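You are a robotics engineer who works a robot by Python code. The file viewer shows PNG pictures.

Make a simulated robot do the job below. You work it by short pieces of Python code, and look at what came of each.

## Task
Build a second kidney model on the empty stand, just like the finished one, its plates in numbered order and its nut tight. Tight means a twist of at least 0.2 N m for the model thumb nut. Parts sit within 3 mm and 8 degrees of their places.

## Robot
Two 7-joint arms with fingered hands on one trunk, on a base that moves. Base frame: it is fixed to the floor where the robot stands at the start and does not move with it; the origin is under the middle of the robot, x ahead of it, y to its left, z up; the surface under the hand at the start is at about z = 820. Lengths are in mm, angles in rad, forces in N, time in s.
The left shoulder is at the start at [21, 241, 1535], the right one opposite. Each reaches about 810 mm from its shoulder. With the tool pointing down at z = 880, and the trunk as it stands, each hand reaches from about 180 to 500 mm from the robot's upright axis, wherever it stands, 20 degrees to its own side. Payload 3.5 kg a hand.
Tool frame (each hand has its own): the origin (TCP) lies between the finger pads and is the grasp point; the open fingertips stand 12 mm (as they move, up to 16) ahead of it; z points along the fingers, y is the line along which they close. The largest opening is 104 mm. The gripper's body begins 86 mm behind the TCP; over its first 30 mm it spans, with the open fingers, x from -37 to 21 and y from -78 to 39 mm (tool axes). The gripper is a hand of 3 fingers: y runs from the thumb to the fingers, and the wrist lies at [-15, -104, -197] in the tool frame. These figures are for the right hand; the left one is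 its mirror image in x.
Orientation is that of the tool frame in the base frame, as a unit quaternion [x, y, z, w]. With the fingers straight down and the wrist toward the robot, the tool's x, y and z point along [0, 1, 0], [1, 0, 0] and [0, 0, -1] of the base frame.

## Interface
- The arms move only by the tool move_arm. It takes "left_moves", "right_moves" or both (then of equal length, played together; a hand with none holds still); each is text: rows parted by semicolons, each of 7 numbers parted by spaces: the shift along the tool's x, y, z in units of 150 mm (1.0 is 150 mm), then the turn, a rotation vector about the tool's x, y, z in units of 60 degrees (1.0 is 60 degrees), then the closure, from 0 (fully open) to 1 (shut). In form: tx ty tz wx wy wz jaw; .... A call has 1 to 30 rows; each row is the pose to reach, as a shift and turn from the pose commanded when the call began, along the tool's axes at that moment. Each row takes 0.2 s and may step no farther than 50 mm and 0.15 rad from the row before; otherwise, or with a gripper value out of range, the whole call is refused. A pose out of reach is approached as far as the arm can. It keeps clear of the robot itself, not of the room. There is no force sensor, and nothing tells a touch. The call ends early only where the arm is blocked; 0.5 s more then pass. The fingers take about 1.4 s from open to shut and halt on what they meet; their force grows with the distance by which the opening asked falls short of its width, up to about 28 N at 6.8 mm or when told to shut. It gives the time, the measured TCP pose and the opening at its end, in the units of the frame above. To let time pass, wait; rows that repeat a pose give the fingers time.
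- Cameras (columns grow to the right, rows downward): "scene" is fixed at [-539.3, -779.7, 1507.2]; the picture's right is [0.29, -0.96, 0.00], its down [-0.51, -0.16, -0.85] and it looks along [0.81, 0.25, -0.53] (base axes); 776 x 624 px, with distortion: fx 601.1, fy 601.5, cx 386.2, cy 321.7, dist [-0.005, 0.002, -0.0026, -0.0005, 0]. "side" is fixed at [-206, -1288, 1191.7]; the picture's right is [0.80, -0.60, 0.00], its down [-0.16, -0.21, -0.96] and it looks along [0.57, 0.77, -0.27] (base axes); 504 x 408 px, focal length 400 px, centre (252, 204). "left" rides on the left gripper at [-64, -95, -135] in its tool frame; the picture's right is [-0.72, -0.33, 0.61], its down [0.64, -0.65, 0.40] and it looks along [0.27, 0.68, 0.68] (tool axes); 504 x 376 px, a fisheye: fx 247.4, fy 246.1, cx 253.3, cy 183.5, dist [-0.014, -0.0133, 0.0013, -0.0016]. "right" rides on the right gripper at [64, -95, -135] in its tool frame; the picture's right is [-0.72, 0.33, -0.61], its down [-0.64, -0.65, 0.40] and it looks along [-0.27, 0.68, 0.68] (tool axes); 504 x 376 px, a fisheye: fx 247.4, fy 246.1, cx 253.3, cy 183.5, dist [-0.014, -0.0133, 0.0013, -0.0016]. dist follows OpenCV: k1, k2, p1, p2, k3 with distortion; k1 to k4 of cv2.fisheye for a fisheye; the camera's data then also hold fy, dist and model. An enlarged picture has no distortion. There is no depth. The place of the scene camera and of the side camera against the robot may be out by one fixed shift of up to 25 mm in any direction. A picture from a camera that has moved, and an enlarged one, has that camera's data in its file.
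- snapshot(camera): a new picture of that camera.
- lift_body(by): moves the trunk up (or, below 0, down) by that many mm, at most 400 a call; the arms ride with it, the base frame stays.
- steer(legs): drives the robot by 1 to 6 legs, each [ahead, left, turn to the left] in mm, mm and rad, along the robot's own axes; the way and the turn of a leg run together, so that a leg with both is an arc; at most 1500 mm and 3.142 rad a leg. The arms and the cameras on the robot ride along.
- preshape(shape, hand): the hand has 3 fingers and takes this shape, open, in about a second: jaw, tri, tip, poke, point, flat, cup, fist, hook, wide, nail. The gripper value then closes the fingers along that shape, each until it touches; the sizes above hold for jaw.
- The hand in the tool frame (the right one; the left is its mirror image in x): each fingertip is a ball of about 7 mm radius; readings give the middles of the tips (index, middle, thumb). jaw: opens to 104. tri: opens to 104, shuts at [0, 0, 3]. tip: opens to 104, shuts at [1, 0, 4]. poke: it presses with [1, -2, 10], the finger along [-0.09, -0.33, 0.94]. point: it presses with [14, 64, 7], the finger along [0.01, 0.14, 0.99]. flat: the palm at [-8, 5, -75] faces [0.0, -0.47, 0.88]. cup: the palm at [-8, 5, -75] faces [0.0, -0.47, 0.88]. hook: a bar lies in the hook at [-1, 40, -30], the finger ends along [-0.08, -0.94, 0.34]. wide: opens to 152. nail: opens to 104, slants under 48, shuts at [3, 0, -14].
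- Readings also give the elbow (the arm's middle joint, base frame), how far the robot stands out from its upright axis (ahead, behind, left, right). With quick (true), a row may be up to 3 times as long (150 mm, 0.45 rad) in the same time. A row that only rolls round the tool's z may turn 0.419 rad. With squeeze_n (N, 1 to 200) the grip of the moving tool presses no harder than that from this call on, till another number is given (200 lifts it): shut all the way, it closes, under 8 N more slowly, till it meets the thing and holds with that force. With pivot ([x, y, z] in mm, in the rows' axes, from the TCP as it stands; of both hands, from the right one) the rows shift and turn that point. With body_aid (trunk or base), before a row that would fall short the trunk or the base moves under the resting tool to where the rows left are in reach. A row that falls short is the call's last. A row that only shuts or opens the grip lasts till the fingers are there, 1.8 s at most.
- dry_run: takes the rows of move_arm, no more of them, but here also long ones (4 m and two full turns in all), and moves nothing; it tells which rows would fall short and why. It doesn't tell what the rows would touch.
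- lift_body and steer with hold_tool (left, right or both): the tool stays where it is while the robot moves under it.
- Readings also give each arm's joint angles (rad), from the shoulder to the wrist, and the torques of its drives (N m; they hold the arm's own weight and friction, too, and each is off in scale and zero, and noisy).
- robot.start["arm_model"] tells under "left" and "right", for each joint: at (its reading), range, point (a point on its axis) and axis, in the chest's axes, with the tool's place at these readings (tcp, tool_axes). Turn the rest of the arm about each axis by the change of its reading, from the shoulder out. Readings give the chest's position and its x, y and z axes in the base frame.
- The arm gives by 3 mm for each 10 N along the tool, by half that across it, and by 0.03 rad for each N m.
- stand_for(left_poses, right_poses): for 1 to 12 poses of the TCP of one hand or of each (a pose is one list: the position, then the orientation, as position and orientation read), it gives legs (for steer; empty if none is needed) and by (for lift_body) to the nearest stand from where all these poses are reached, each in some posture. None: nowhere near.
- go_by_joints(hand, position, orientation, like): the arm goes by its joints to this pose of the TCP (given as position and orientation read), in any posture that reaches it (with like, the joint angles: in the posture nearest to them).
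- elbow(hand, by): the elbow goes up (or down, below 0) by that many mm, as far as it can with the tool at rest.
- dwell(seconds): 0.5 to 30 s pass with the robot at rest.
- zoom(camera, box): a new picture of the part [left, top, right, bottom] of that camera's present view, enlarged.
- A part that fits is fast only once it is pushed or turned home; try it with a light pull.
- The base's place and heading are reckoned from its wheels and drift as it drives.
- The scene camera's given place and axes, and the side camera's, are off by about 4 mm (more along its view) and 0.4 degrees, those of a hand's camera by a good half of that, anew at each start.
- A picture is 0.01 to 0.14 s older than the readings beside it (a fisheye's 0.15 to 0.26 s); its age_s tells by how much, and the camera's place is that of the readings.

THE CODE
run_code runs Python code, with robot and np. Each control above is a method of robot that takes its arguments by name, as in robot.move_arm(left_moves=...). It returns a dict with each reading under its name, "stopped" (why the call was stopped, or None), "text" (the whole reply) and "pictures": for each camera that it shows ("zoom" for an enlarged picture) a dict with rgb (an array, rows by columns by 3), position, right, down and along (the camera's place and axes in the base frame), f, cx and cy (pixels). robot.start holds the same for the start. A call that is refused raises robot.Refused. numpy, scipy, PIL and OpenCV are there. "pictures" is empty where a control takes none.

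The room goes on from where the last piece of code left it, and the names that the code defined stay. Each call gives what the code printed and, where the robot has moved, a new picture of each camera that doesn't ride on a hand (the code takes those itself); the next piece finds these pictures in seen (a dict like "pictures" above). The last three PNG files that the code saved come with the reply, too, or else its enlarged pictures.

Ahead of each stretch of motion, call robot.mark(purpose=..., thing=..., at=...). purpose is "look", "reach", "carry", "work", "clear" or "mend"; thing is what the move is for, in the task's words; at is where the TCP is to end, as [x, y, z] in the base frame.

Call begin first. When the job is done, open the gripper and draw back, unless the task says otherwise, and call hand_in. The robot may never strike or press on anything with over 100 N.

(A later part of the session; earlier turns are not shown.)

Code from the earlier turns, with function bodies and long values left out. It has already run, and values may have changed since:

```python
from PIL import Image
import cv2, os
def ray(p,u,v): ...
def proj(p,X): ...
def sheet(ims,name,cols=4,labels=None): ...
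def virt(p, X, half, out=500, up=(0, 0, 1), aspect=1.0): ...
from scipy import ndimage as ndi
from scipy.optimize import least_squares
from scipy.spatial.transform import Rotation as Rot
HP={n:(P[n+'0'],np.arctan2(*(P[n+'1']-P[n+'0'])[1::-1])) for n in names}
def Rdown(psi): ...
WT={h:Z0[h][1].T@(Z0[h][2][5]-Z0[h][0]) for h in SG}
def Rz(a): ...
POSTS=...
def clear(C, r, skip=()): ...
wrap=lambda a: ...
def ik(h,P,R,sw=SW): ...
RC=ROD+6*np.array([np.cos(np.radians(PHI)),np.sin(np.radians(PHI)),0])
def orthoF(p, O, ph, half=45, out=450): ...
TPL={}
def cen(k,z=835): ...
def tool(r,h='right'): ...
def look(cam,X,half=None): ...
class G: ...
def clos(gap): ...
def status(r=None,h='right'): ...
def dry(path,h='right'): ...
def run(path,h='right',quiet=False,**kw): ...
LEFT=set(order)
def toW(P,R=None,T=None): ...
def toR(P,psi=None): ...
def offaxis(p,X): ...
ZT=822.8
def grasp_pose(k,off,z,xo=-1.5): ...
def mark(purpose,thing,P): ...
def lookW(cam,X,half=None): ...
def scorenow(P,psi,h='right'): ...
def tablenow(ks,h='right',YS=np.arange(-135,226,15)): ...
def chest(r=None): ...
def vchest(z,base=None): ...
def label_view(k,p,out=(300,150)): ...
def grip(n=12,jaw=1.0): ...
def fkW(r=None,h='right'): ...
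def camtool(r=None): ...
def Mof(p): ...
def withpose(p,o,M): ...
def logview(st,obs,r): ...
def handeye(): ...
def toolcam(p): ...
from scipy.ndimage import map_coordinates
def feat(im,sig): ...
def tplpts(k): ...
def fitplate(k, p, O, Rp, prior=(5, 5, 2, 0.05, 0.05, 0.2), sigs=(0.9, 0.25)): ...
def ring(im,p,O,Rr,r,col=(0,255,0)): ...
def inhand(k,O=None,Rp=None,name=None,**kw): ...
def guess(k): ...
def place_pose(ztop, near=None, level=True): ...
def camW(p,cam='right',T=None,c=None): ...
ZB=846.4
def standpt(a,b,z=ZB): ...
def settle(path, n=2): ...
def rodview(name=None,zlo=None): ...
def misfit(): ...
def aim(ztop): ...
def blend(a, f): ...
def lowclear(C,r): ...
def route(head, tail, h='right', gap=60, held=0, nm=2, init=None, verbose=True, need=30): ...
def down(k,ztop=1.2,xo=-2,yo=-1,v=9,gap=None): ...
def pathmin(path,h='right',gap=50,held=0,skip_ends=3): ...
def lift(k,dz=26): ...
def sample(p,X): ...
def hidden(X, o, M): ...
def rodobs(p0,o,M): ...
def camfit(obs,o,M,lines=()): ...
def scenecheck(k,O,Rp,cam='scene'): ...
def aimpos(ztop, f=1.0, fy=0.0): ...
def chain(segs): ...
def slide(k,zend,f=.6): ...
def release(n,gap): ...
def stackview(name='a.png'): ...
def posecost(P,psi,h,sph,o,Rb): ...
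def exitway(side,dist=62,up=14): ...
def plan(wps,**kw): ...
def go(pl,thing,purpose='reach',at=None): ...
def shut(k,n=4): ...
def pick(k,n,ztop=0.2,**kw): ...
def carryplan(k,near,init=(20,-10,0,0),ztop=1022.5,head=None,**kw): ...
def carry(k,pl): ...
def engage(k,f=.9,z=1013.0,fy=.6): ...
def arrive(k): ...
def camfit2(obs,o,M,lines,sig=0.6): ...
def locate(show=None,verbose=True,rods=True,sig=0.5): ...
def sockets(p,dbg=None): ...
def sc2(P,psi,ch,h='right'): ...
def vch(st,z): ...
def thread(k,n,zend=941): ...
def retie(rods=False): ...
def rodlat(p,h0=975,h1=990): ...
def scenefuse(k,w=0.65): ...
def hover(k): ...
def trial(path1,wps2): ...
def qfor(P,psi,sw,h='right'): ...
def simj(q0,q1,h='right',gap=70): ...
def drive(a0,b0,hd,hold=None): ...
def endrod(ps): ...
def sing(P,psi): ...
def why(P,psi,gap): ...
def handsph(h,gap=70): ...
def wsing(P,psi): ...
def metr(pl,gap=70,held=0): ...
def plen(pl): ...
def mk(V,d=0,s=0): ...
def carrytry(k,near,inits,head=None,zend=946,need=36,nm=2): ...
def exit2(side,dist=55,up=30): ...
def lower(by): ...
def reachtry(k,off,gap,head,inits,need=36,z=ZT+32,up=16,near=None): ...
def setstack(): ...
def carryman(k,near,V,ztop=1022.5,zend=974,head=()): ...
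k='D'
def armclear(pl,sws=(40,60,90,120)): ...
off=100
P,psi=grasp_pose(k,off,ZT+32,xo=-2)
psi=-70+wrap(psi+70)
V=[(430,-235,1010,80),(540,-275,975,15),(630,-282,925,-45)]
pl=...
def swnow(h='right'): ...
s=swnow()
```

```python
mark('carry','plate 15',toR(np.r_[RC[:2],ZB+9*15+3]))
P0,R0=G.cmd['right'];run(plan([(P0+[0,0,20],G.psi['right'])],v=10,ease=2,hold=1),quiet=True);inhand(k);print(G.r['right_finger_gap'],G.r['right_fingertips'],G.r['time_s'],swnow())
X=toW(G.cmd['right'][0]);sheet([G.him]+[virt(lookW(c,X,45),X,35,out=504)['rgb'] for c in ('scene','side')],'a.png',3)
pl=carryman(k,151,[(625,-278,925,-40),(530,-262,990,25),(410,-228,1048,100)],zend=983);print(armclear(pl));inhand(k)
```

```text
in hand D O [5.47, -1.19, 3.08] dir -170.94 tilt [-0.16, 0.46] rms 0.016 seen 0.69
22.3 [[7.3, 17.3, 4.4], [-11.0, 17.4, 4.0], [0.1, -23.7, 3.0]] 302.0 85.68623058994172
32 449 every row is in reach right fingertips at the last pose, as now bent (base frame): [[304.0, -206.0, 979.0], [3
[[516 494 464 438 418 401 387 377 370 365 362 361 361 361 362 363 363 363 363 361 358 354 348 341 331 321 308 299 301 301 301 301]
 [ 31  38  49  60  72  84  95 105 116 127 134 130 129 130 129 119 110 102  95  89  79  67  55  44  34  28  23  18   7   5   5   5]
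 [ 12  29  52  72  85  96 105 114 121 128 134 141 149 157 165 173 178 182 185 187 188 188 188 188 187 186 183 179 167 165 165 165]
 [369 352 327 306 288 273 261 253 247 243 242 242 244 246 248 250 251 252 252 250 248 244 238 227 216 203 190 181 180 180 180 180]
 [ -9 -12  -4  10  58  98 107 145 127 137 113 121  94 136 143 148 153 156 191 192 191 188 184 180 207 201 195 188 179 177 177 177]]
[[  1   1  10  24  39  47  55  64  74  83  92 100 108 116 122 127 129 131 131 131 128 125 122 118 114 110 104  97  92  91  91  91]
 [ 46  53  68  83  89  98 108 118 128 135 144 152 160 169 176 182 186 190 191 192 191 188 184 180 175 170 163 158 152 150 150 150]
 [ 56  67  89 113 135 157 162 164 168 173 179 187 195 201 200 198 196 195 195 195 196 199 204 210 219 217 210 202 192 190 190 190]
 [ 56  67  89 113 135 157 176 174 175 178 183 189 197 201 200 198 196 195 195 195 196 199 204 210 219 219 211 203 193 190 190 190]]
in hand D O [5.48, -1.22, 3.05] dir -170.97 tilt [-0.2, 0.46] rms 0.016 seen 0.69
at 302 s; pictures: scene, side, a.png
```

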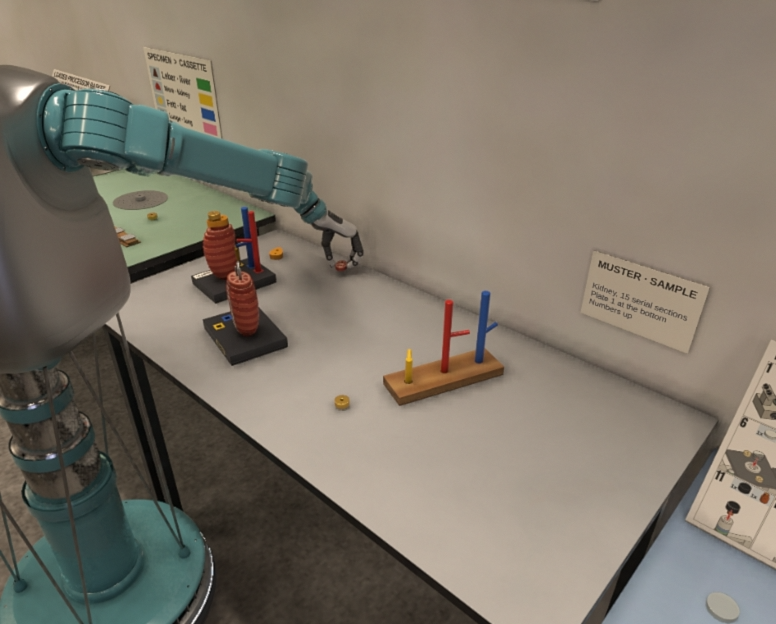

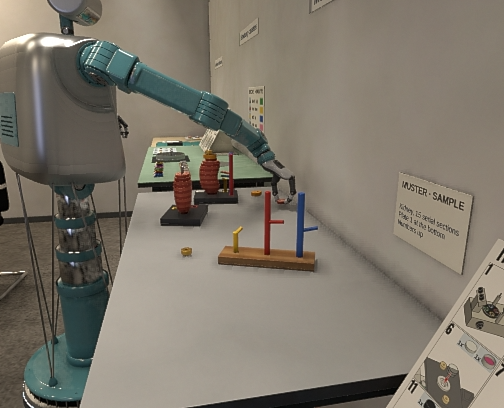

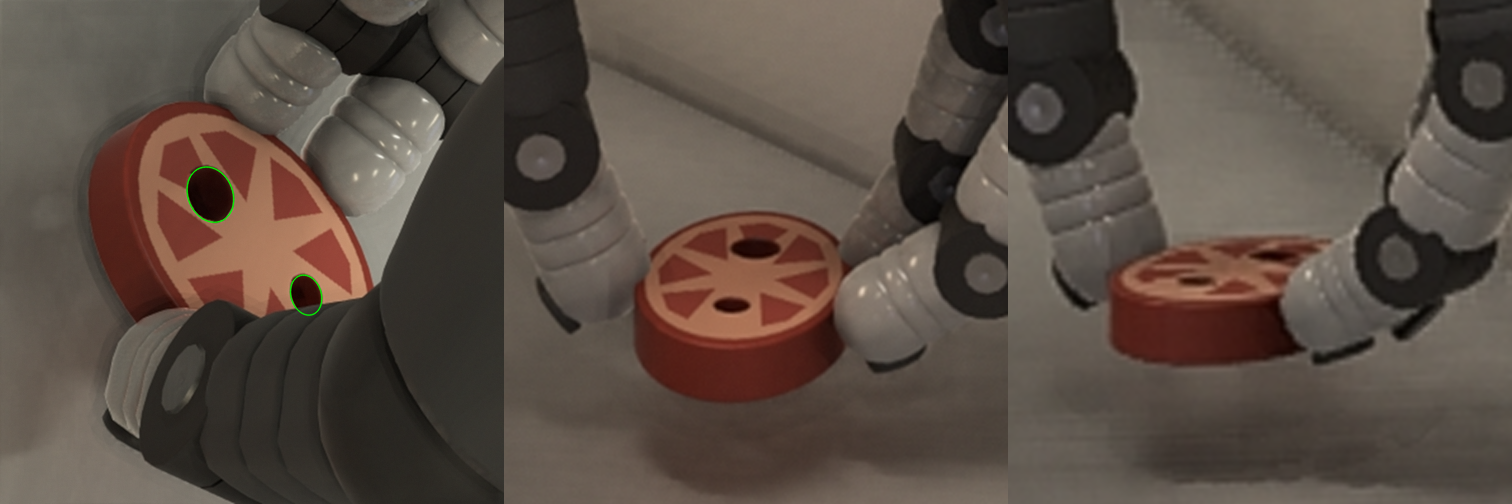

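```python
carry(k,pl)
```

```text
t 309.1 stop None P [ 321.2 -207.9 1023.4] yaw 150.41 tilt [-0.21, 0.14] gap 22.6 tips [[5.6, 17.3, 3.6], [-11.0, 17.4, 4.0], [-0.5, -24.6, 2.8]] 
   q [1.126, 1.616, -1.286, 2.264, 2.065, -1.559, -1.88] elb [211.3, -426.6, 1278.2] chest [96.6, 106.7, 1278.9] base [70.5, 103.6, 0.147]
swivel 85.0
in hand D O [5.26, -1.34, 2.83] dir -171.43 tilt [-0.01, -0.09] rms 0.018 seen 0.68
 cam off [-0.11, -0.61, -0.31] [-0.09, -0.01, 0.02] rms 0.004 sd [0.61, 0.73] ['blue', 'red'] rod pts 0 stand [322.71, -217.66] 50.93
 scene: sideways -1.14, hand camera -0.71 (rod -0.20 q 66, rms 0.032 seen 0.87) used
 big hole off [-0.65, -0.83] top z 1022.3 yaw off 0.52 tilt [0.04, -0.32]
at 309 s; pictures: scene, side, a.png
```

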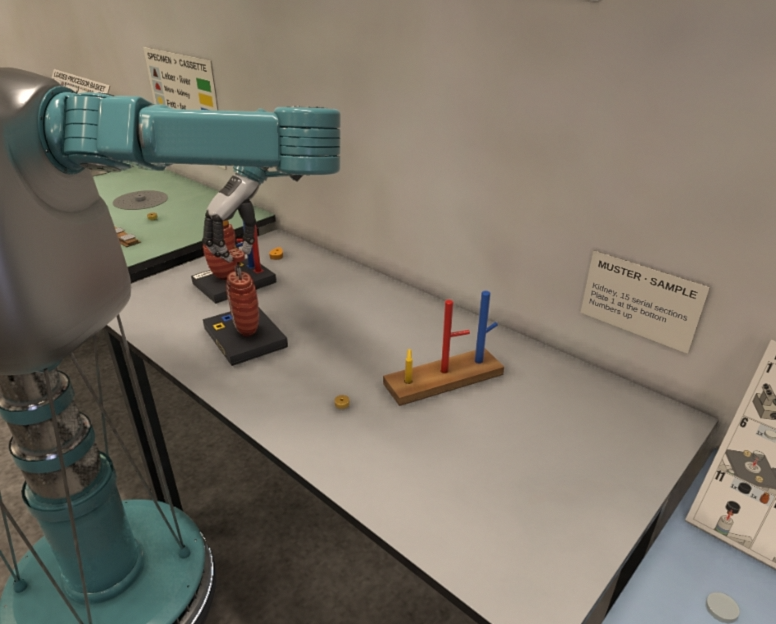

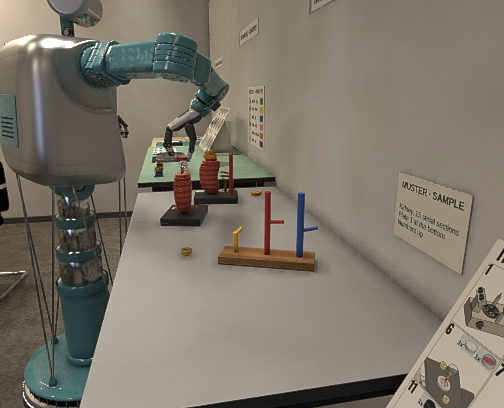

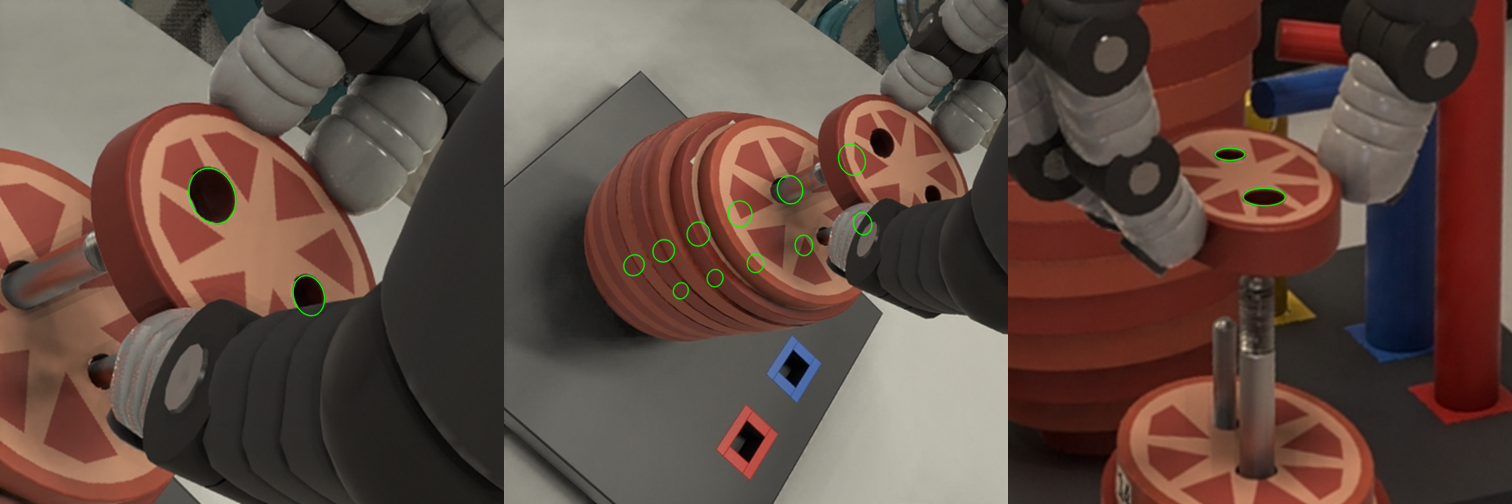

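```python
def slide(k,zend,f=.6):
    pl=chain([([aimpos(1003,f,.5)],dict(v=6,ease=1)),([aimpos(zend+4,f,.5)],dict(v=6,ease=1)),([aimpos(zend,f,.5)],dict(v=5,ease=1))])
    run(pl,quiet=True);inhand(k)
    X=standpt(5,0,985);sheet([G.him,virt(lookW('side',X),X,45,out=504)['rgb'],virt(lookW('scene',X),X,45,out=504)['rgb']],'a.png',3)
thread(k,15,zend=983)
```

```text
in hand D O [5.25, -1.26, 2.95] dir -171.45 tilt [-0.01, -0.06] rms 0.019 seen 0.68
 cam off [0.55, -0.15, -0.25] [-0.07, -0.08, 0.07] rms 0.011 sd [0.66, 0.71] ['blue', 'red'] rod pts 0 stand [322.68, -217.65] 50.87
 scene: sideways -0.27, hand camera 0.22 (rod -0.15 q 38, rms 0.030 seen 0.88) used
 big hole off [0.76, -0.35] top z 1012.9 yaw off 0.34 tilt [-0.03, -0.24]
 shift in grip 0.12 mm, 0.03 deg
engaged True
in hand D O [5.29, -1.39, 2.77] dir -171.42 tilt [0.08, 0.02] rms 0.020 seen 0.56
at 312 s; pictures: scene, side, a.png
```

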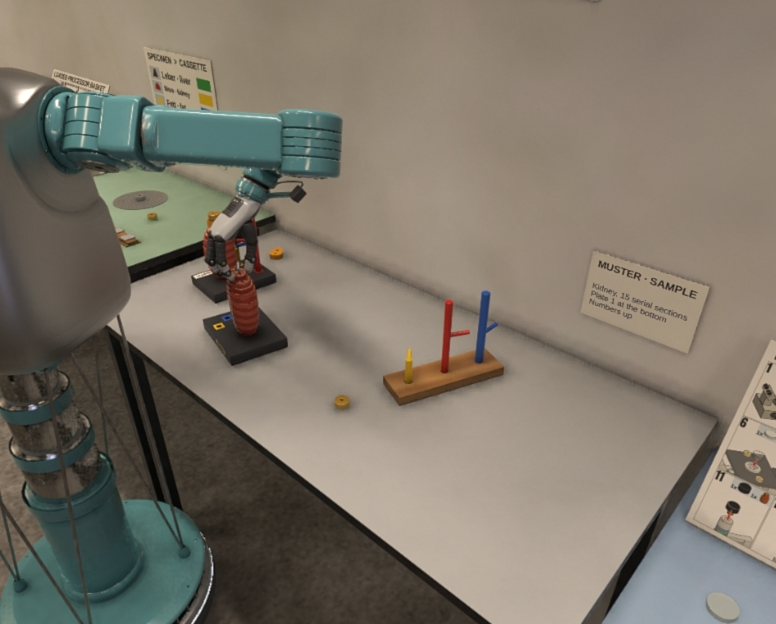

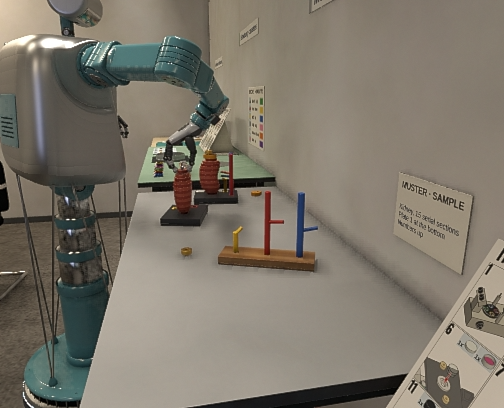

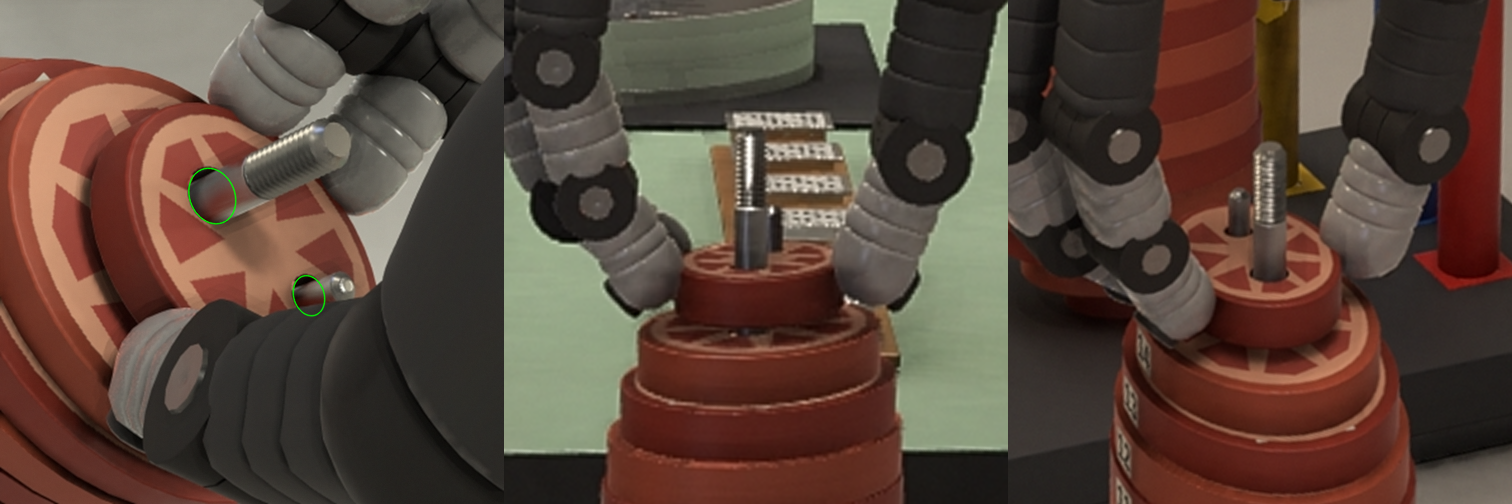

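```python
release(15,50); status(); setstack()
X=cen('cap',832);ims=[virt(lookW(c,X,40),X,30,out=504)['rgb'] for c in ('scene','side')]
X=np.array([522,-50,993.]);ims+=[virt(lookW(c,X,45),X,35,out=504)['rgb'] for c in ('scene','side')]
sheet(ims,'a.png',2)
```

```text
t 313.2 stop None P [ 321.2 -206.4  985.5] yaw 150.00 tilt [-0.31, 0.08] gap 47.9 tips [[5.6, 32.4, 3.6], [-11.2, 31.9, 4.4], [0.1, -33.1, 3.4]] 
   q [1.047, 1.581, -1.346, 2.227, 1.977, -1.461, -1.92] elb [222.4, -424.2, 1268.5] chest [96.6, 106.7, 1278.9] base [70.5, 103.6, 0.147]
at 313 s; pictures: scene, side, a.png
```

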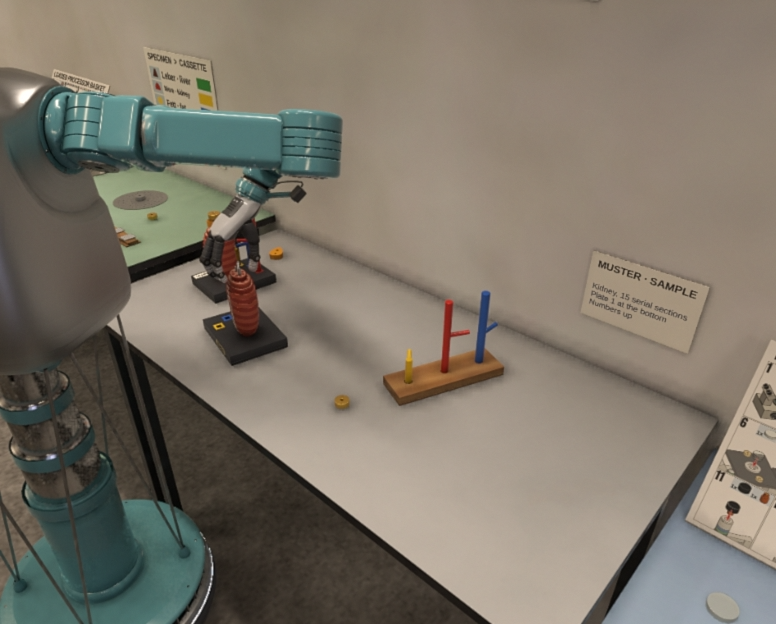

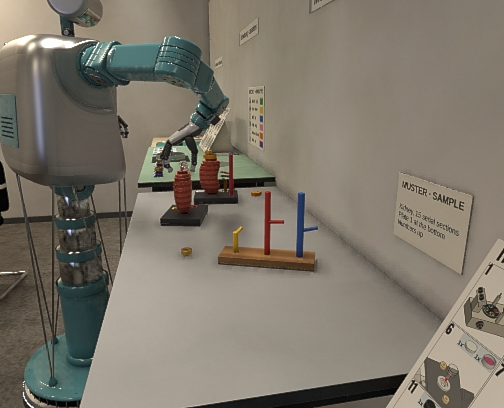

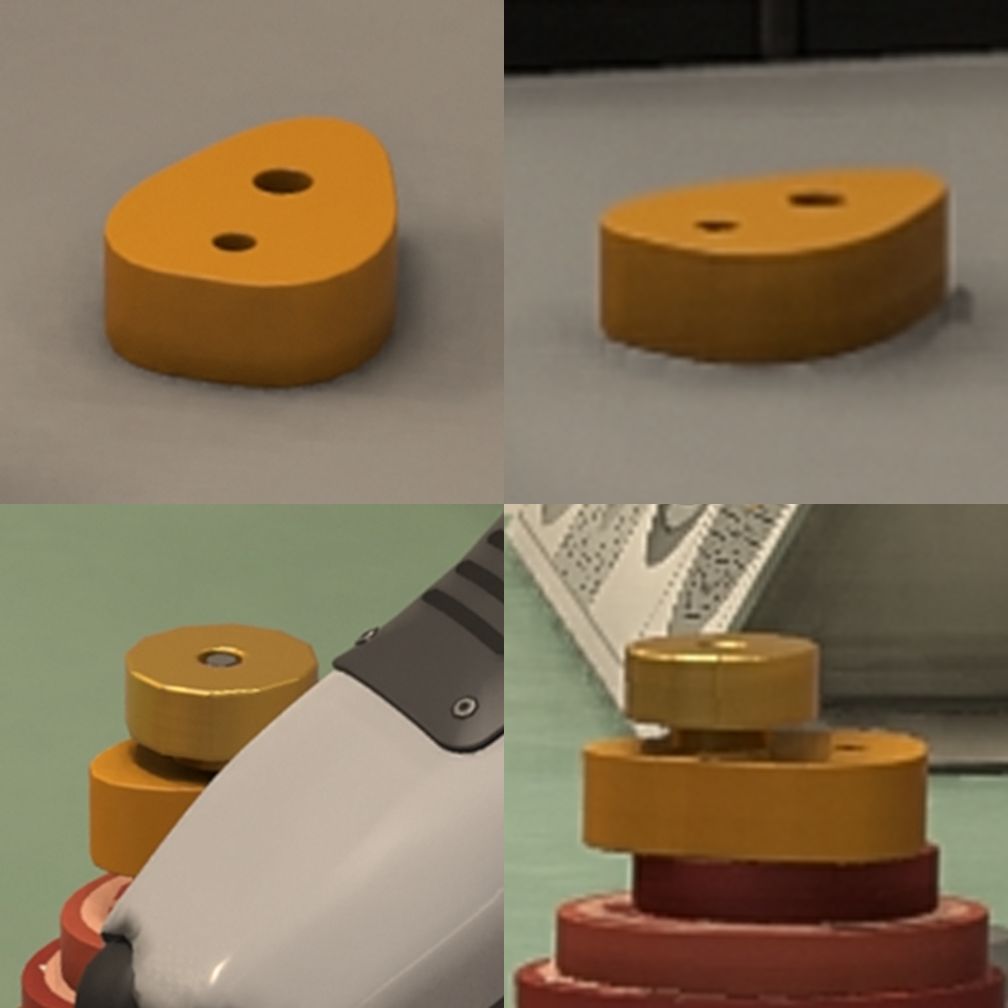

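```python
p=look('scene',cen('cap',834),30);o2=orthoF(p,HP['cap'][0],HP['cap'][1])
a=np.hstack([TPL['cap'],o2]);a=cv2.resize(a,None,fx=2,fy=2,interpolation=cv2.INTER_CUBIC)
for j in (0,900):
    for t in range(-40,41,10):
        cv2.line(a,(j+450+t*10,0),(j+450+t*10,899),(0,0,255) if t else (0,255,255),1);cv2.line(a,(j,450+t*10),(j+899,450+t*10),(0,0,255) if t else (0,255,255),1)
Image.fromarray(a).save('a.png');print(HP['cap'])
```

```text
(array([711.5, -87.9, 836.5]), -2.9592306719360963)
at 313 s; pictures: a.png
```

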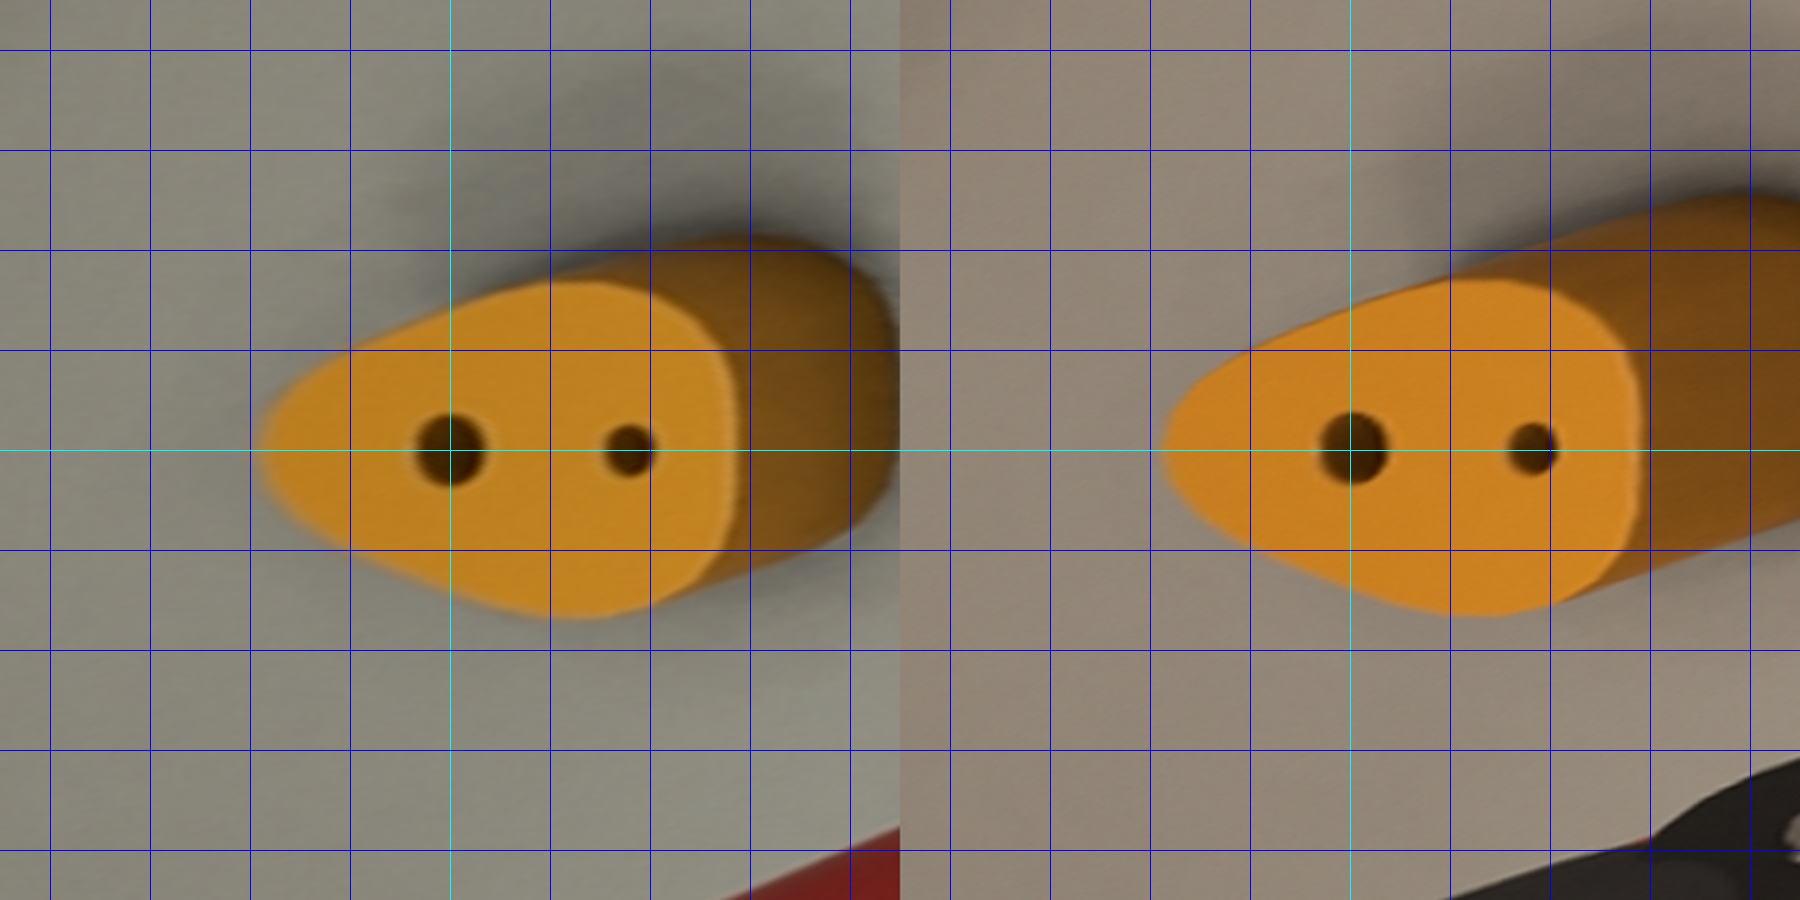

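```python
def outline_from(im):
    g=cv2.GaussianBlur(im.astype(np.float32),(0,0),1);F=g[...,0]-g[...,2];th=np.radians(np.arange(0,360,5.));rr=np.arange(8,32,.05);out=[]
    for t in th:
        a=6+rr*np.cos(t);b=rr*np.sin(t);v=map_coordinates(F,[225-b*5,225+a*5],order=1);d=-np.gradient(ndi.gaussian_filter1d(v,4))
        top=np.median(v[rr<11]) if abs(np.sin(t))>.5 else 165;i=np.argmax(d*(np.r_[np.full(20,0),v[:-20]]>.85*top)*(np.hypot(a-18,b)>5));out.append(rr[i])
    return th,np.array(out)
th_,r1=outline_from(TPL['cap']);r1=(r1+np.roll(r1[::-1],1))/2;r1=ndi.gaussian_filter1d(r1,.7,mode='wrap')
CO=np.c_[6+r1*np.cos(th_),r1*np.sin(th_)];T_=np.roll(CO,-1,0)-np.roll(CO,1,0);CN=np.c_[T_[:,1],-T_[:,0]];CN/=np.linalg.norm(CN,axis=1)[:,None]
def circ(c,r,n,inward):
    t=np.arange(n)*2*np.pi/n;u=np.c_[np.cos(t),np.sin(t)];return np.c_[np.array(c)+r*u,-u if inward else u]
EM={'cap':np.r_[np.c_[CO,CN],circ((0,0),3.5,24,1),circ((18,0),2.5,18,1)]}
def fitedge(k,p,O,Rp,prior=(5,5,2,.05,.05,.2),sigs=None,dbg=None,wins=(3.0,1.5,.8),feat=lambda g:g[...,0]-g[...,2]):
    M=EM[k];X=np.c_[M[:,:2],0*M[:,0]];N=np.c_[M[:,2:],0*M[:,0]];F=feat(cv2.GaussianBlur(p['rgb'].astype(np.float32),(0,0),.8));x=np.zeros(6)
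    pose=lambda x:(O+Rp@x[:3],Rp@Rot.from_rotvec(x[3:6]).as_matrix())
    for w in wins+(wins[-1],):
        o,Rr=pose(x);ss=np.arange(-w-.8,w+.81,.05);Pp=o+(X[:,None]+ss[None,:,None]*N[:,None])@Rr.T;uv=proj(p,Pp.reshape(-1,3))
        v=map_coordinates(F,[uv[:,1],uv[:,0]],order=1,mode='nearest').reshape(len(X),-1);top=np.percentile(v,85)
        d=-ndi.gaussian_filter1d(v,3,axis=1,order=1)*20;inn=np.c_[np.zeros((len(X),14)),v[:,:-14]]>.8*top;d=d*inn;d[:,:16]=0;d[:,-16:]=0
        i=d.argmax(1);ok=(d.max(1)>.18*top)&(i>16)&(i<len(ss)-17);U=uv.reshape(len(X),-1,2)[np.arange(len(X)),i]
        Dr=np.array([ray(p,a,b)[1] if isinstance(ray(p,a,b),tuple) else ray(p,a,b) for a,b in U[ok]])
        def f(x):
            o,Rr=pose(x);c=Rr.T@(p['position']-o);D=Dr@Rr;H=c-D*(c[2]/D[:,2])[:,None]
            return np.r_[((H-X[ok])*N[ok]).sum(1)/(.12*max(1,w)),x/np.array(prior)]
        x=least_squares(f,x,x_scale=[1,1,1,.03,.03,.03],loss='cauchy').x
    o,Rr=pose(x);e=f(x)[:-6]*.12;G.eu=U[ok][abs(e)<.35]
    return o,Rr,np.median(abs(e))/4,(abs(e)<.35).sum()/len(X)
_fitplate=fitplate
def fitplate(k,p,O,Rp,**kw): return fitedge(k,p,O,Rp,**kw) if k in EM else _fitplate(k,p,O,Rp,**kw)
def drawedge(k,p,o,Rr):
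    im=p['rgb'].copy();M=EM[k]
    for u in proj(p,o+np.c_[M[:,:2],0*M[:,0]]@Rr.T): cv2.circle(im,tuple((u*16).astype(int)),16,(0,255,0),-1,cv2.LINE_AA,4)
    return im
o,Rr,e,fr=fitedge('cap',p,HP['cap'][0]+[1,1,0],Rz(HP['cap'][1]+.04),prior=(5,5,.05,.005,.005,.2));print(o,np.degrees(np.arctan2(Rr[1,0],Rr[0,0])),e,fr)
v=virt(p,cen('cap',834),30,out=700);Image.fromarray(drawedge('cap',v,o,Rr)).save('a.png')
k='cap';P,psi=grasp_pose(k,108,ZT+37,xo=-1);psi=-70+wrap(psi+70);print(P,psi,why(toW(P)-[0,0,24],psi,50),scorenow(toW(P)-[0,0,24],psi))
P0=G.cmd['right'][0];ps0=G.psi['right']
wp=route([(P0+[0,0,20],ps0),(P0+[14,2,45],ps0-6)],[(P+[-3,-3,70],psi+2),(P+[0,0,30],psi),(P,psi)],gap=50,need=40,init=(0,-60,80,0))
pl=settle(plan(wp));print(len(pl),round(plen(pl)),dry(pl)[:100].replace('\n',' '));print(metr(pl,50).round().astype(int).T[:3]);print(armclear(pl,(60,75,90,120)))
```

```text
[711.4 -88.2 836.5] -169.6695784718289 0.012934101344403587 0.9473684210526315
[699.1 -81.8 858.5] -61.099875212081145 [('wall', 75.0, 6), ('sblue', 23.0, 13)] (20.168859606197202, 100.0)
route [[494.0, -217.0, 1054.0, 62.0], [600.0, -184.0, 1037.0, -10.0]] min d 326 hand 25 low 99 body 196 margin 0.40 arm 74 max d 489
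33 571 every row is in reach right fingertips at the last pose, as now bent (base frame): [[719.0, -108.0, 
[[304 305 318 331 343 352 358 363 365 365 364 362 358 354 348 342 338 335 335 339 347 359 376 399 428 463 504 531 542 546 547 547 547]
 [ 19  21  24  32  45  61  77  95 112 113 111 108 104  97  92  89  88  87  88  90  77  63  49  39  43  42  56  42  34  29  28  28  28]
 [143 168 178 182 184 187 189 192 195 197 202 207 206 203 200 198 196 195 194 191 185 177 169 155 137 118  96  58  30  19  16  16  16]]
[[132 150 159 165 170 175 179 183 185 185 186 185 184 181 176 170 164 156 148 140 127 114 101  88  77  75  82  55  35  27  25  25  25]
 [156 179 192 199 206 199 192 188 186 185 186 188 191 196 201 206 204 198 190 182 175 168 157 142 129 113  93  63  41  32  30  30  30]
 [168 192 206 215 207 199 192 188 186 185 186 188 191 196 201 206 210 214 217 215 203 188 172 153 132 116 101  69  46  37  35  35  35]
 [168 193 209 218 207 199 192 188 186 185 186 188 191 196 201 206 210 214 217 217 203 188 172 153 132 116 105  81  57  47  45  45  45]]
at 313 s; pictures: scene, side, a.png
```

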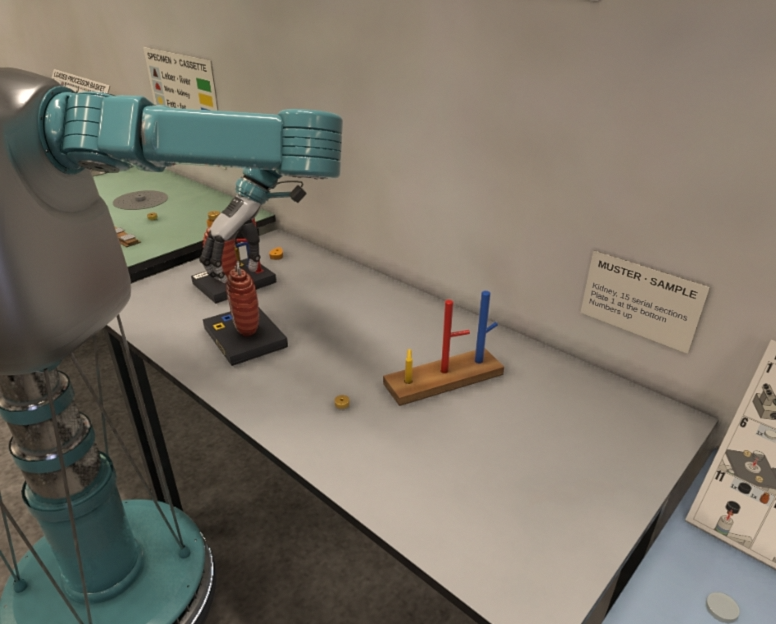

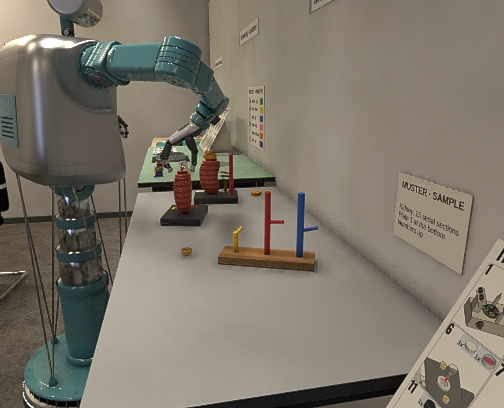

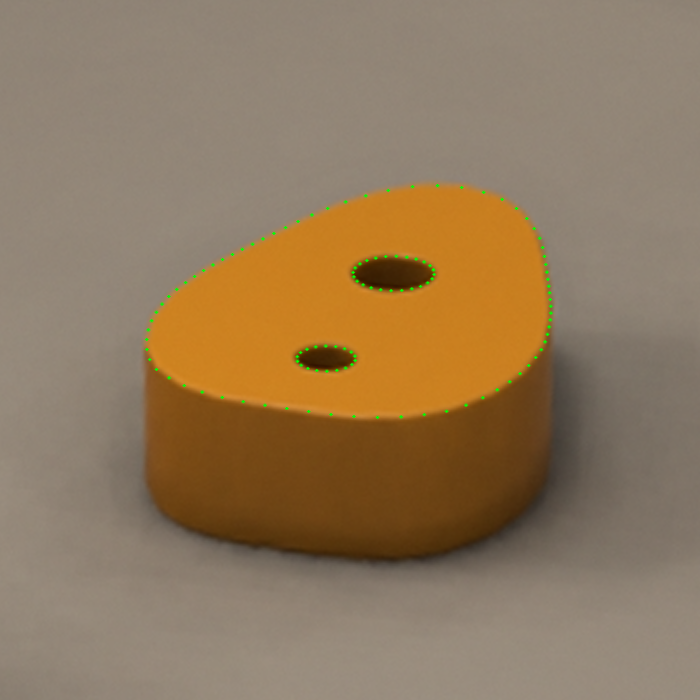

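```python
def armclear(pl,sws=(40,60,90,120),det=False):
    o,Rb=chest();S=np.array([20,-240.5,0]);out=[];f=np.linspace(0,1,21);rr=np.interp(f,[0,.12,.3,.4,.9,1],[68,64,56,47,46,48])
    for P_,R_,j,ps in pl:
        s=ik('right',Rb.T@(P_-o),Rb.T@R_,np.radians(sws))
        if s is None: out.append([-99]*len(sws));continue
        q,E,W,mg,d=s;A=np.concatenate([E[:,None]+(W-E)[:,None]*f[None,:,None],(S+(E-S)*.7)[:,None]],1);Aw=toW(o)+A@(Rz(G.T[3])@Rb).T
        out.append(clear(Aw,np.r_[rr,56]))
        if det: print({n:(np.sqrt(np.maximum(np.hypot(Aw[...,0]-x,Aw[...,1]-y)-r_,0)**2+np.maximum(Aw[...,2]-z,0)**2)-np.r_[rr,56]).min(1).round().tolist() for n,(x,y,z,r_) in POSTS.items() if n in('sample','sred','sblue')},'d',round(d))
    return np.array(out).round().astype(int).T
POSTS['sample']=(517.5,-47.7,1009,14);POSTS['samplebody']=(521,-50,994,27);POSTS['samplelow']=(520,-49,965,37)
for off in (100,104,108,112):
    Pq,pq=grasp_pose(k,off,ZT+12,xo=-1);print(off,why(toW(Pq),pq,50)[1:]);print(armclear([(Pq,Rdown(pq),0,pq)],(60,75,90,105,120),True).T)
```

```text
100 [('sblue', 34.0, 13)]
{'sample': [18.0, 24.0, 30.0, 36.0, 40.0], 'sred': [45.0, 47.0, 50.0, 54.0, 59.0], 'sblue': [27.0, 29.0, 32.0, 35.0, 38.0]} d 571
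[[18 24 30 35 38]]
104 [('sblue', 28.0, 13)]
{'sample': [14.0, 21.0, 28.0, 34.0, 40.0], 'sred': [39.0, 41.0, 45.0, 50.0, 55.0], 'sblue': [22.0, 25.0, 28.0, 31.0, 34.0]} d 564
[[14 21 28 31 34]]
108 [('sblue', 23.0, 13)]
{'sample': [11.0, 18.0, 26.0, 33.0, 38.0], 'sred': [34.0, 37.0, 41.0, 46.0, 51.0], 'sblue': [18.0, 21.0, 24.0, 27.0, 31.0]} d 558
[[11 18 24 27 31]]
112 [('sblue', 17.0, 13)]
{'sample': [8.0, 16.0, 24.0, 31.0, 37.0], 'sred': [29.0, 32.0, 37.0, 42.0, 48.0], 'sblue': [15.0, 17.0, 20.0, 24.0, 27.0]} d 552
[[ 8 16 20 24 27]]
at 313 s; pictures: none, as the robot has not moved
```

```python
P,psi=grasp_pose(k,107,ZT+37,xo=-1);psi=-70+wrap(psi+70)
pl=settle(plan([(P0+[0,0,20],ps0),(P0+[16,0,42],ps0-8),(np.array([470,-222,1040.]),75),(np.array([598,-190,1025.]),-10),(P+[-12,-14,85],psi+5),(P+[0,0,35],psi),(P,psi)]))
e=metr(pl,50);a=armclear(pl,(75,90,120));print(len(pl));print(e.round().astype(int).T[:3]);print(a)
t=dry(pl[:-2]+[(P-[0,0,24],)+pl[-1][1:]]);print(t[:80]);assert t.startswith('every') and e[4:,1].min()>26 and a.min()>25
n1=len(pl)-9
mark('reach','cap',P-[0,0,23]);run(pl[:n1]);s=swnow();print('swivel',s)
assert s>80 and dry(pl[n1:]).startswith('every')
run(pl[n1:]);print(swnow());arrive(k)
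ims=[drawedge(k,G.hz,G.hO,G.hR)];X=np.array([575,-50,1020.])
for cam in ('scene','side','left'):
    p=lookW(cam,X)
    if p is not None: ims.append(virt(p,X,110,out=504)['rgb'])
sheet(ims,'a.png',2)
```

```text
33
[[304 306 318 330 340 349 357 363 366 367 366 363 358 353 347 342 337 335 336 340 348 361 378 400 428 461 501 532 543 548 549 549 549]
 [ 19  19  19  26  40  54  70  88 103 118 116 108 102  94  88  85  83  83  85  88  76  63  48  38  41  41  51  42  35  30  29  29  29]
 [143 164 172 175 178 180 181 182 184 186 189 194 194 191 187 185 183 182 181 180 174 167 160 150 137 119  94  58  30  19  16  16  16]]
[[156 176 188 195 202 203 196 191 188 187 188 191 195 200 205 201 195 190 184 176 169 162 152 141 130 121  98  69  48  39  37  37  37]
 [167 189 202 210 212 203 196 191 188 187 188 191 195 200 205 210 213 210 207 205 204 190 172 153 137 123 106  78  54  45  43  43  43]
 [167 189 202 211 212 203 196 191 188 187 188 191 195 200 205 210 214 216 216 218 206 190 172 153 137 123 106  82  60  52  50  50  50]]
every row is in reach
right fingertips at the last pose, as now bent (base frame
t 318.5 stop None P [ 638.2 -153.7 1001.6] yaw -33.54 tilt [0.3, 0.16] gap 48.4 tips [[5.6, 32.4, 3.6], [-11.2, 31.9, 4.4], [0.1, -33.1, 3.4]] 
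   q [1.243, 0.951, -1.316, 1.831, 0.681, -1.562, 1.593] elb [368.9, -326.9, 1211.8] chest [95.2, 106.4, 1283.1] base [70.6, 103.7, 0.147]
swivel 82.73516462676702
t 320.3 stop None P [697.7 -83.4 858.5] yaw -61.98 tilt [0.28, -0.17] gap 48.4 tips [[5.6, 32.4, 3.6], [-11.2, 31.9, 4.4], [0.1, -33.1, 3.4]] 
   q [1.14, 0.305, -1.374, 0.876, 0.539, -1.491, 1.929] elb [417.6, -151.6, 1141.4] chest [96.2, 107.1, 1283.3] base [70.5, 103.6, 0.147]
75.65963021392277
in hand cap O [11.07, -0.06, 21.55] dir -163.80 tilt [-1.14, 0.81] rms 0.014 seen 0.87
 off expected [ 1.6 -3.3 -1.7]
at 320 s; pictures: scene, side, a.png
```

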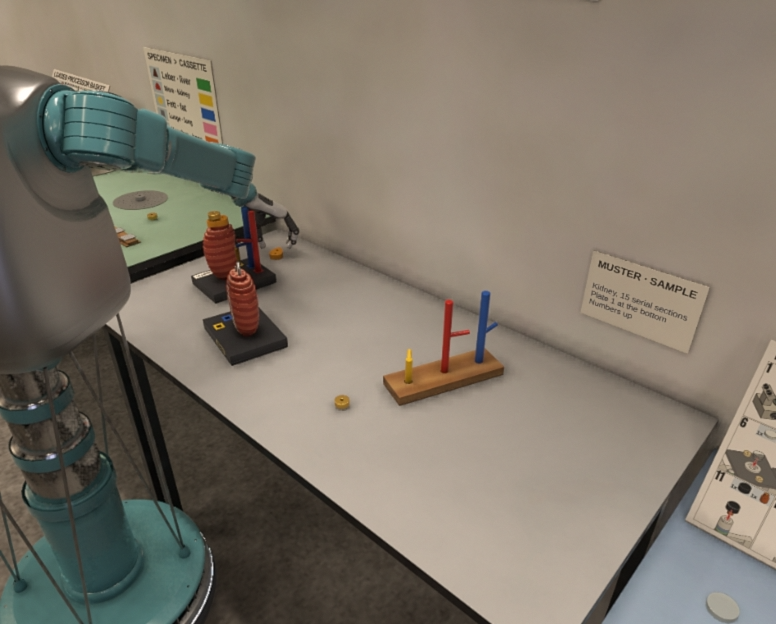

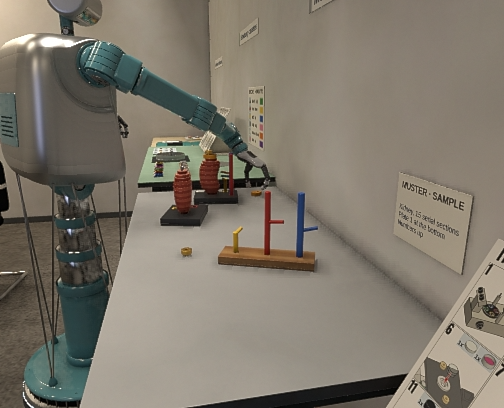

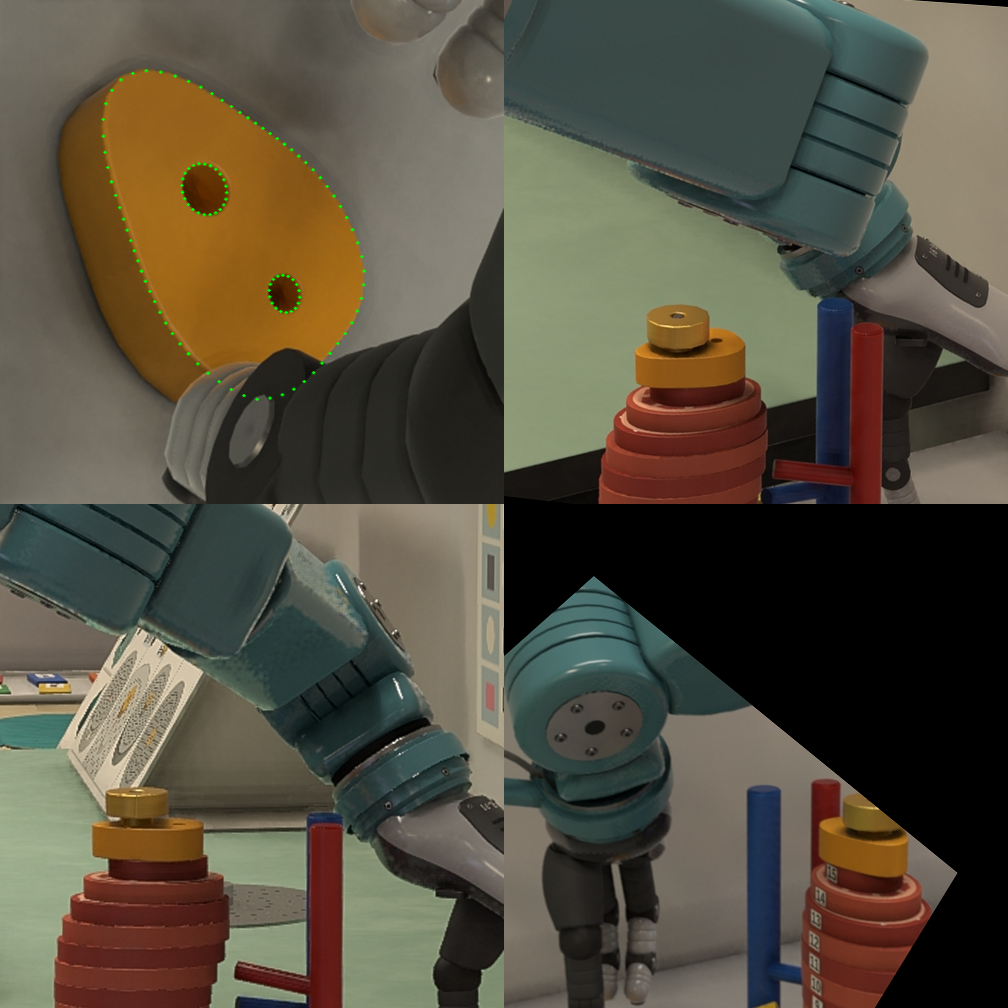

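```python
z=G.hz;EM['holes']=np.r_[circ((0,0),3.5,48,1),circ((18,0),2.5,36,1)]
def ellipse_c(z,O,Rp,c,r):
    # centre and radius of a dark hole on the plane (O,Rp)
    F=cv2.GaussianBlur(z['rgb'].astype(np.float32),(0,0),.7);F=F[...,0]-F[...,2];c=np.array(c,float)
    for it in range(3):
        t=np.arange(72)*2*np.pi/72;u=np.c_[np.cos(t),np.sin(t)];ss=np.arange(r-1.2,r+1.2,.02);Q=c+ss[None,:,None]*u[:,None]
        uv=proj(z,O+np.concatenate([Q,0*Q[...,:1]],-1).reshape(-1,3)@Rp.T);v=map_coordinates(F,[uv[:,1],uv[:,0]],order=1).reshape(72,-1)
        d=ndi.gaussian_filter1d(v,5,axis=1,order=1);rr=ss[d.argmax(1)]
        s=least_squares(lambda x:rr-x[2]-u@x[:2],[0,0,r],loss='soft_l1',f_scale=.05).x;c+=s[:2];r=s[2]
    return c,r
Pw,Rw=toW(*G.cmd['right']);Rl=Rw.T@Rz(HP['cap'][1]);a=np.arctan2(G.hR[1,0],G.hR[0,0])-np.arctan2(Rl[1,0],Rl[0,0]);Rl=Rz(a)@Rl
for zt in (21.5,23,24.5,26):
    O=G.ct+(G.hO-G.ct)*(zt-G.ct[2])/(G.hO[2]-G.ct[2]);c1,r1_=ellipse_c(z,O,Rl,(0,0),3.5);c2,r2_=ellipse_c(z,O,Rl,(18,0),2.5)
    print(zt,O.round(2),c1.round(2),c2.round(2),'spacing %.3f r %.2f %.2f'%(np.linalg.norm(c2-c1),r1_,r2_))
```

```text
21.5 [11.1 -0.1 21.5] [0.1 0. ] [17.9 -0. ] spacing 17.785 r 3.50 2.65
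23 [10.6  0.8 23. ] [0.1 0. ] [18.1 -0. ] spacing 17.952 r 3.53 2.67
24.5 [10.1  1.7 24.5] [0.1 0. ] [18.3 -0. ] spacing 18.120 r 3.57 2.70
26 [ 9.6  2.6 26. ] [0.1 0. ] [18.4 -0. ] spacing 18.288 r 3.60 2.72
at 320 s; pictures: none, as the robot has not moved
```

```python
zt=23.8;O=G.ct+(G.hO-G.ct)*(zt-G.ct[2])/(G.hO[2]-G.ct[2]);c1,_=ellipse_c(z,O,Rl,(0,0),3.5);c2,_=ellipse_c(z,O,Rl,(18,0),2.5)
O=O+Rl@np.r_[(c1+c2)/2-[9,0],0];Rl=Rl@Rz(np.arctan2(*(c2-c1)[::-1]))
F=cv2.GaussianBlur(z['rgb'].astype(np.float32),(0,0),.8);F=F[...,0]-F[...,2];ss=np.arange(-2,2.01,.05)
Q=CO[:,None]+ss[None,:,None]*CN[:,None];uv=proj(z,O+np.concatenate([Q,0*Q[...,:1]],-1).reshape(-1,3)@Rl.T);v=map_coordinates(F,[uv[:,1],uv[:,0]],order=1).reshape(72,-1)
d=-ndi.gaussian_filter1d(v,3,axis=1,order=1);d[:,:16]=0;d[:,-16:]=0;of=ss[d.argmax(1)];good=(v[:,10]>.8*np.percentile(v,85))&(d.max(1)*20>20);of[~good]=np.nan
print(of.round(1).tolist())
o2=np.nanmean([of,np.roll(of[::-1],1)],0);o2=ndi.gaussian_filter1d(ndi.median_filter(np.nan_to_num(o2,nan=np.nanmedian(o2)),5,mode='wrap'),1.5,mode='wrap')
CO2=CO+CN*o2[:,None];EM['cap']=np.r_[np.c_[CO2,CN],circ((0,0),3.55,24,1),circ((18,0),2.68,18,1)]
inhand(k,O=O,Rp=Rl)
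assert abs(G.hO[2]-23.8)<1
down(k,ztop=-0.8,xo=-1);print(swnow());shut(k);G.hO[2]=-.5;inhand(k);LEFT.discard(k);G.held=k
Image.fromarray(drawedge(k,G.hz,G.hO,G.hR)).save('a.png')
assert G.hO[2]<1.8
mark('carry','cap',toR(np.r_[RC[:2],994]));lift(k,30)
Image.fromarray(drawedge(k,G.hz,G.hO,G.hR)).save('b.png')
```

```text
[0.0, 0.1, 0.0, 0.1, -0.0, 0.0, -0.2, -0.2, -0.3, -0.2, -0.1, -0.1, -0.0, -0.1, -0.1, -0.1, -0.1, -0.1, -0.0, 0.0, -0.0, 0.0, 0.1, 0.1, 0.1, 0.1, 0.1, 0.2, 0.2, 0.2, 0.2, 0.3, 0.5, 0.5, 0.6, 0.6, 0.8, 0.6, 0.4, 0.3, 0.2, 0.1, 0.1, 0.0, 0.1, 0.0, 0.1, 0.1, 0.1, 0.2, 0.1, 0.1, 0.1, 0.2, 0.1, 0.1, 0.1, 0.1, 0.1, 0.2, 0.1, 1.0, nan, nan, nan, nan, nan, nan, nan, nan, nan, -0.0]
in hand cap O [10.24, 1.2, 23.69] dir -163.04 tilt [0.06, 0.22] rms 0.012 seen 0.91
75.31459603791343
 gap 32.3 still closing
 gap 31.0 [[5.6, 24.0, 3.5], [-10.4, 21.7, 4.2], [0.1, -21.7, 3.1]]
in hand cap O [9.72, 4.57, -0.84] dir -163.83 tilt [0.34, 2.21] rms 0.013 seen 0.73
in hand cap O [9.79, 4.43, -0.7] dir -164.05 tilt [1.65, 2.47] rms 0.011 seen 0.69
 gap 31.0 [[5.6, 24.0, 3.5], [-10.4, 21.7, 4.2], [0.1, -21.7, 3.1]]
at 325 s; pictures: scene, side, a.png, b.png
```

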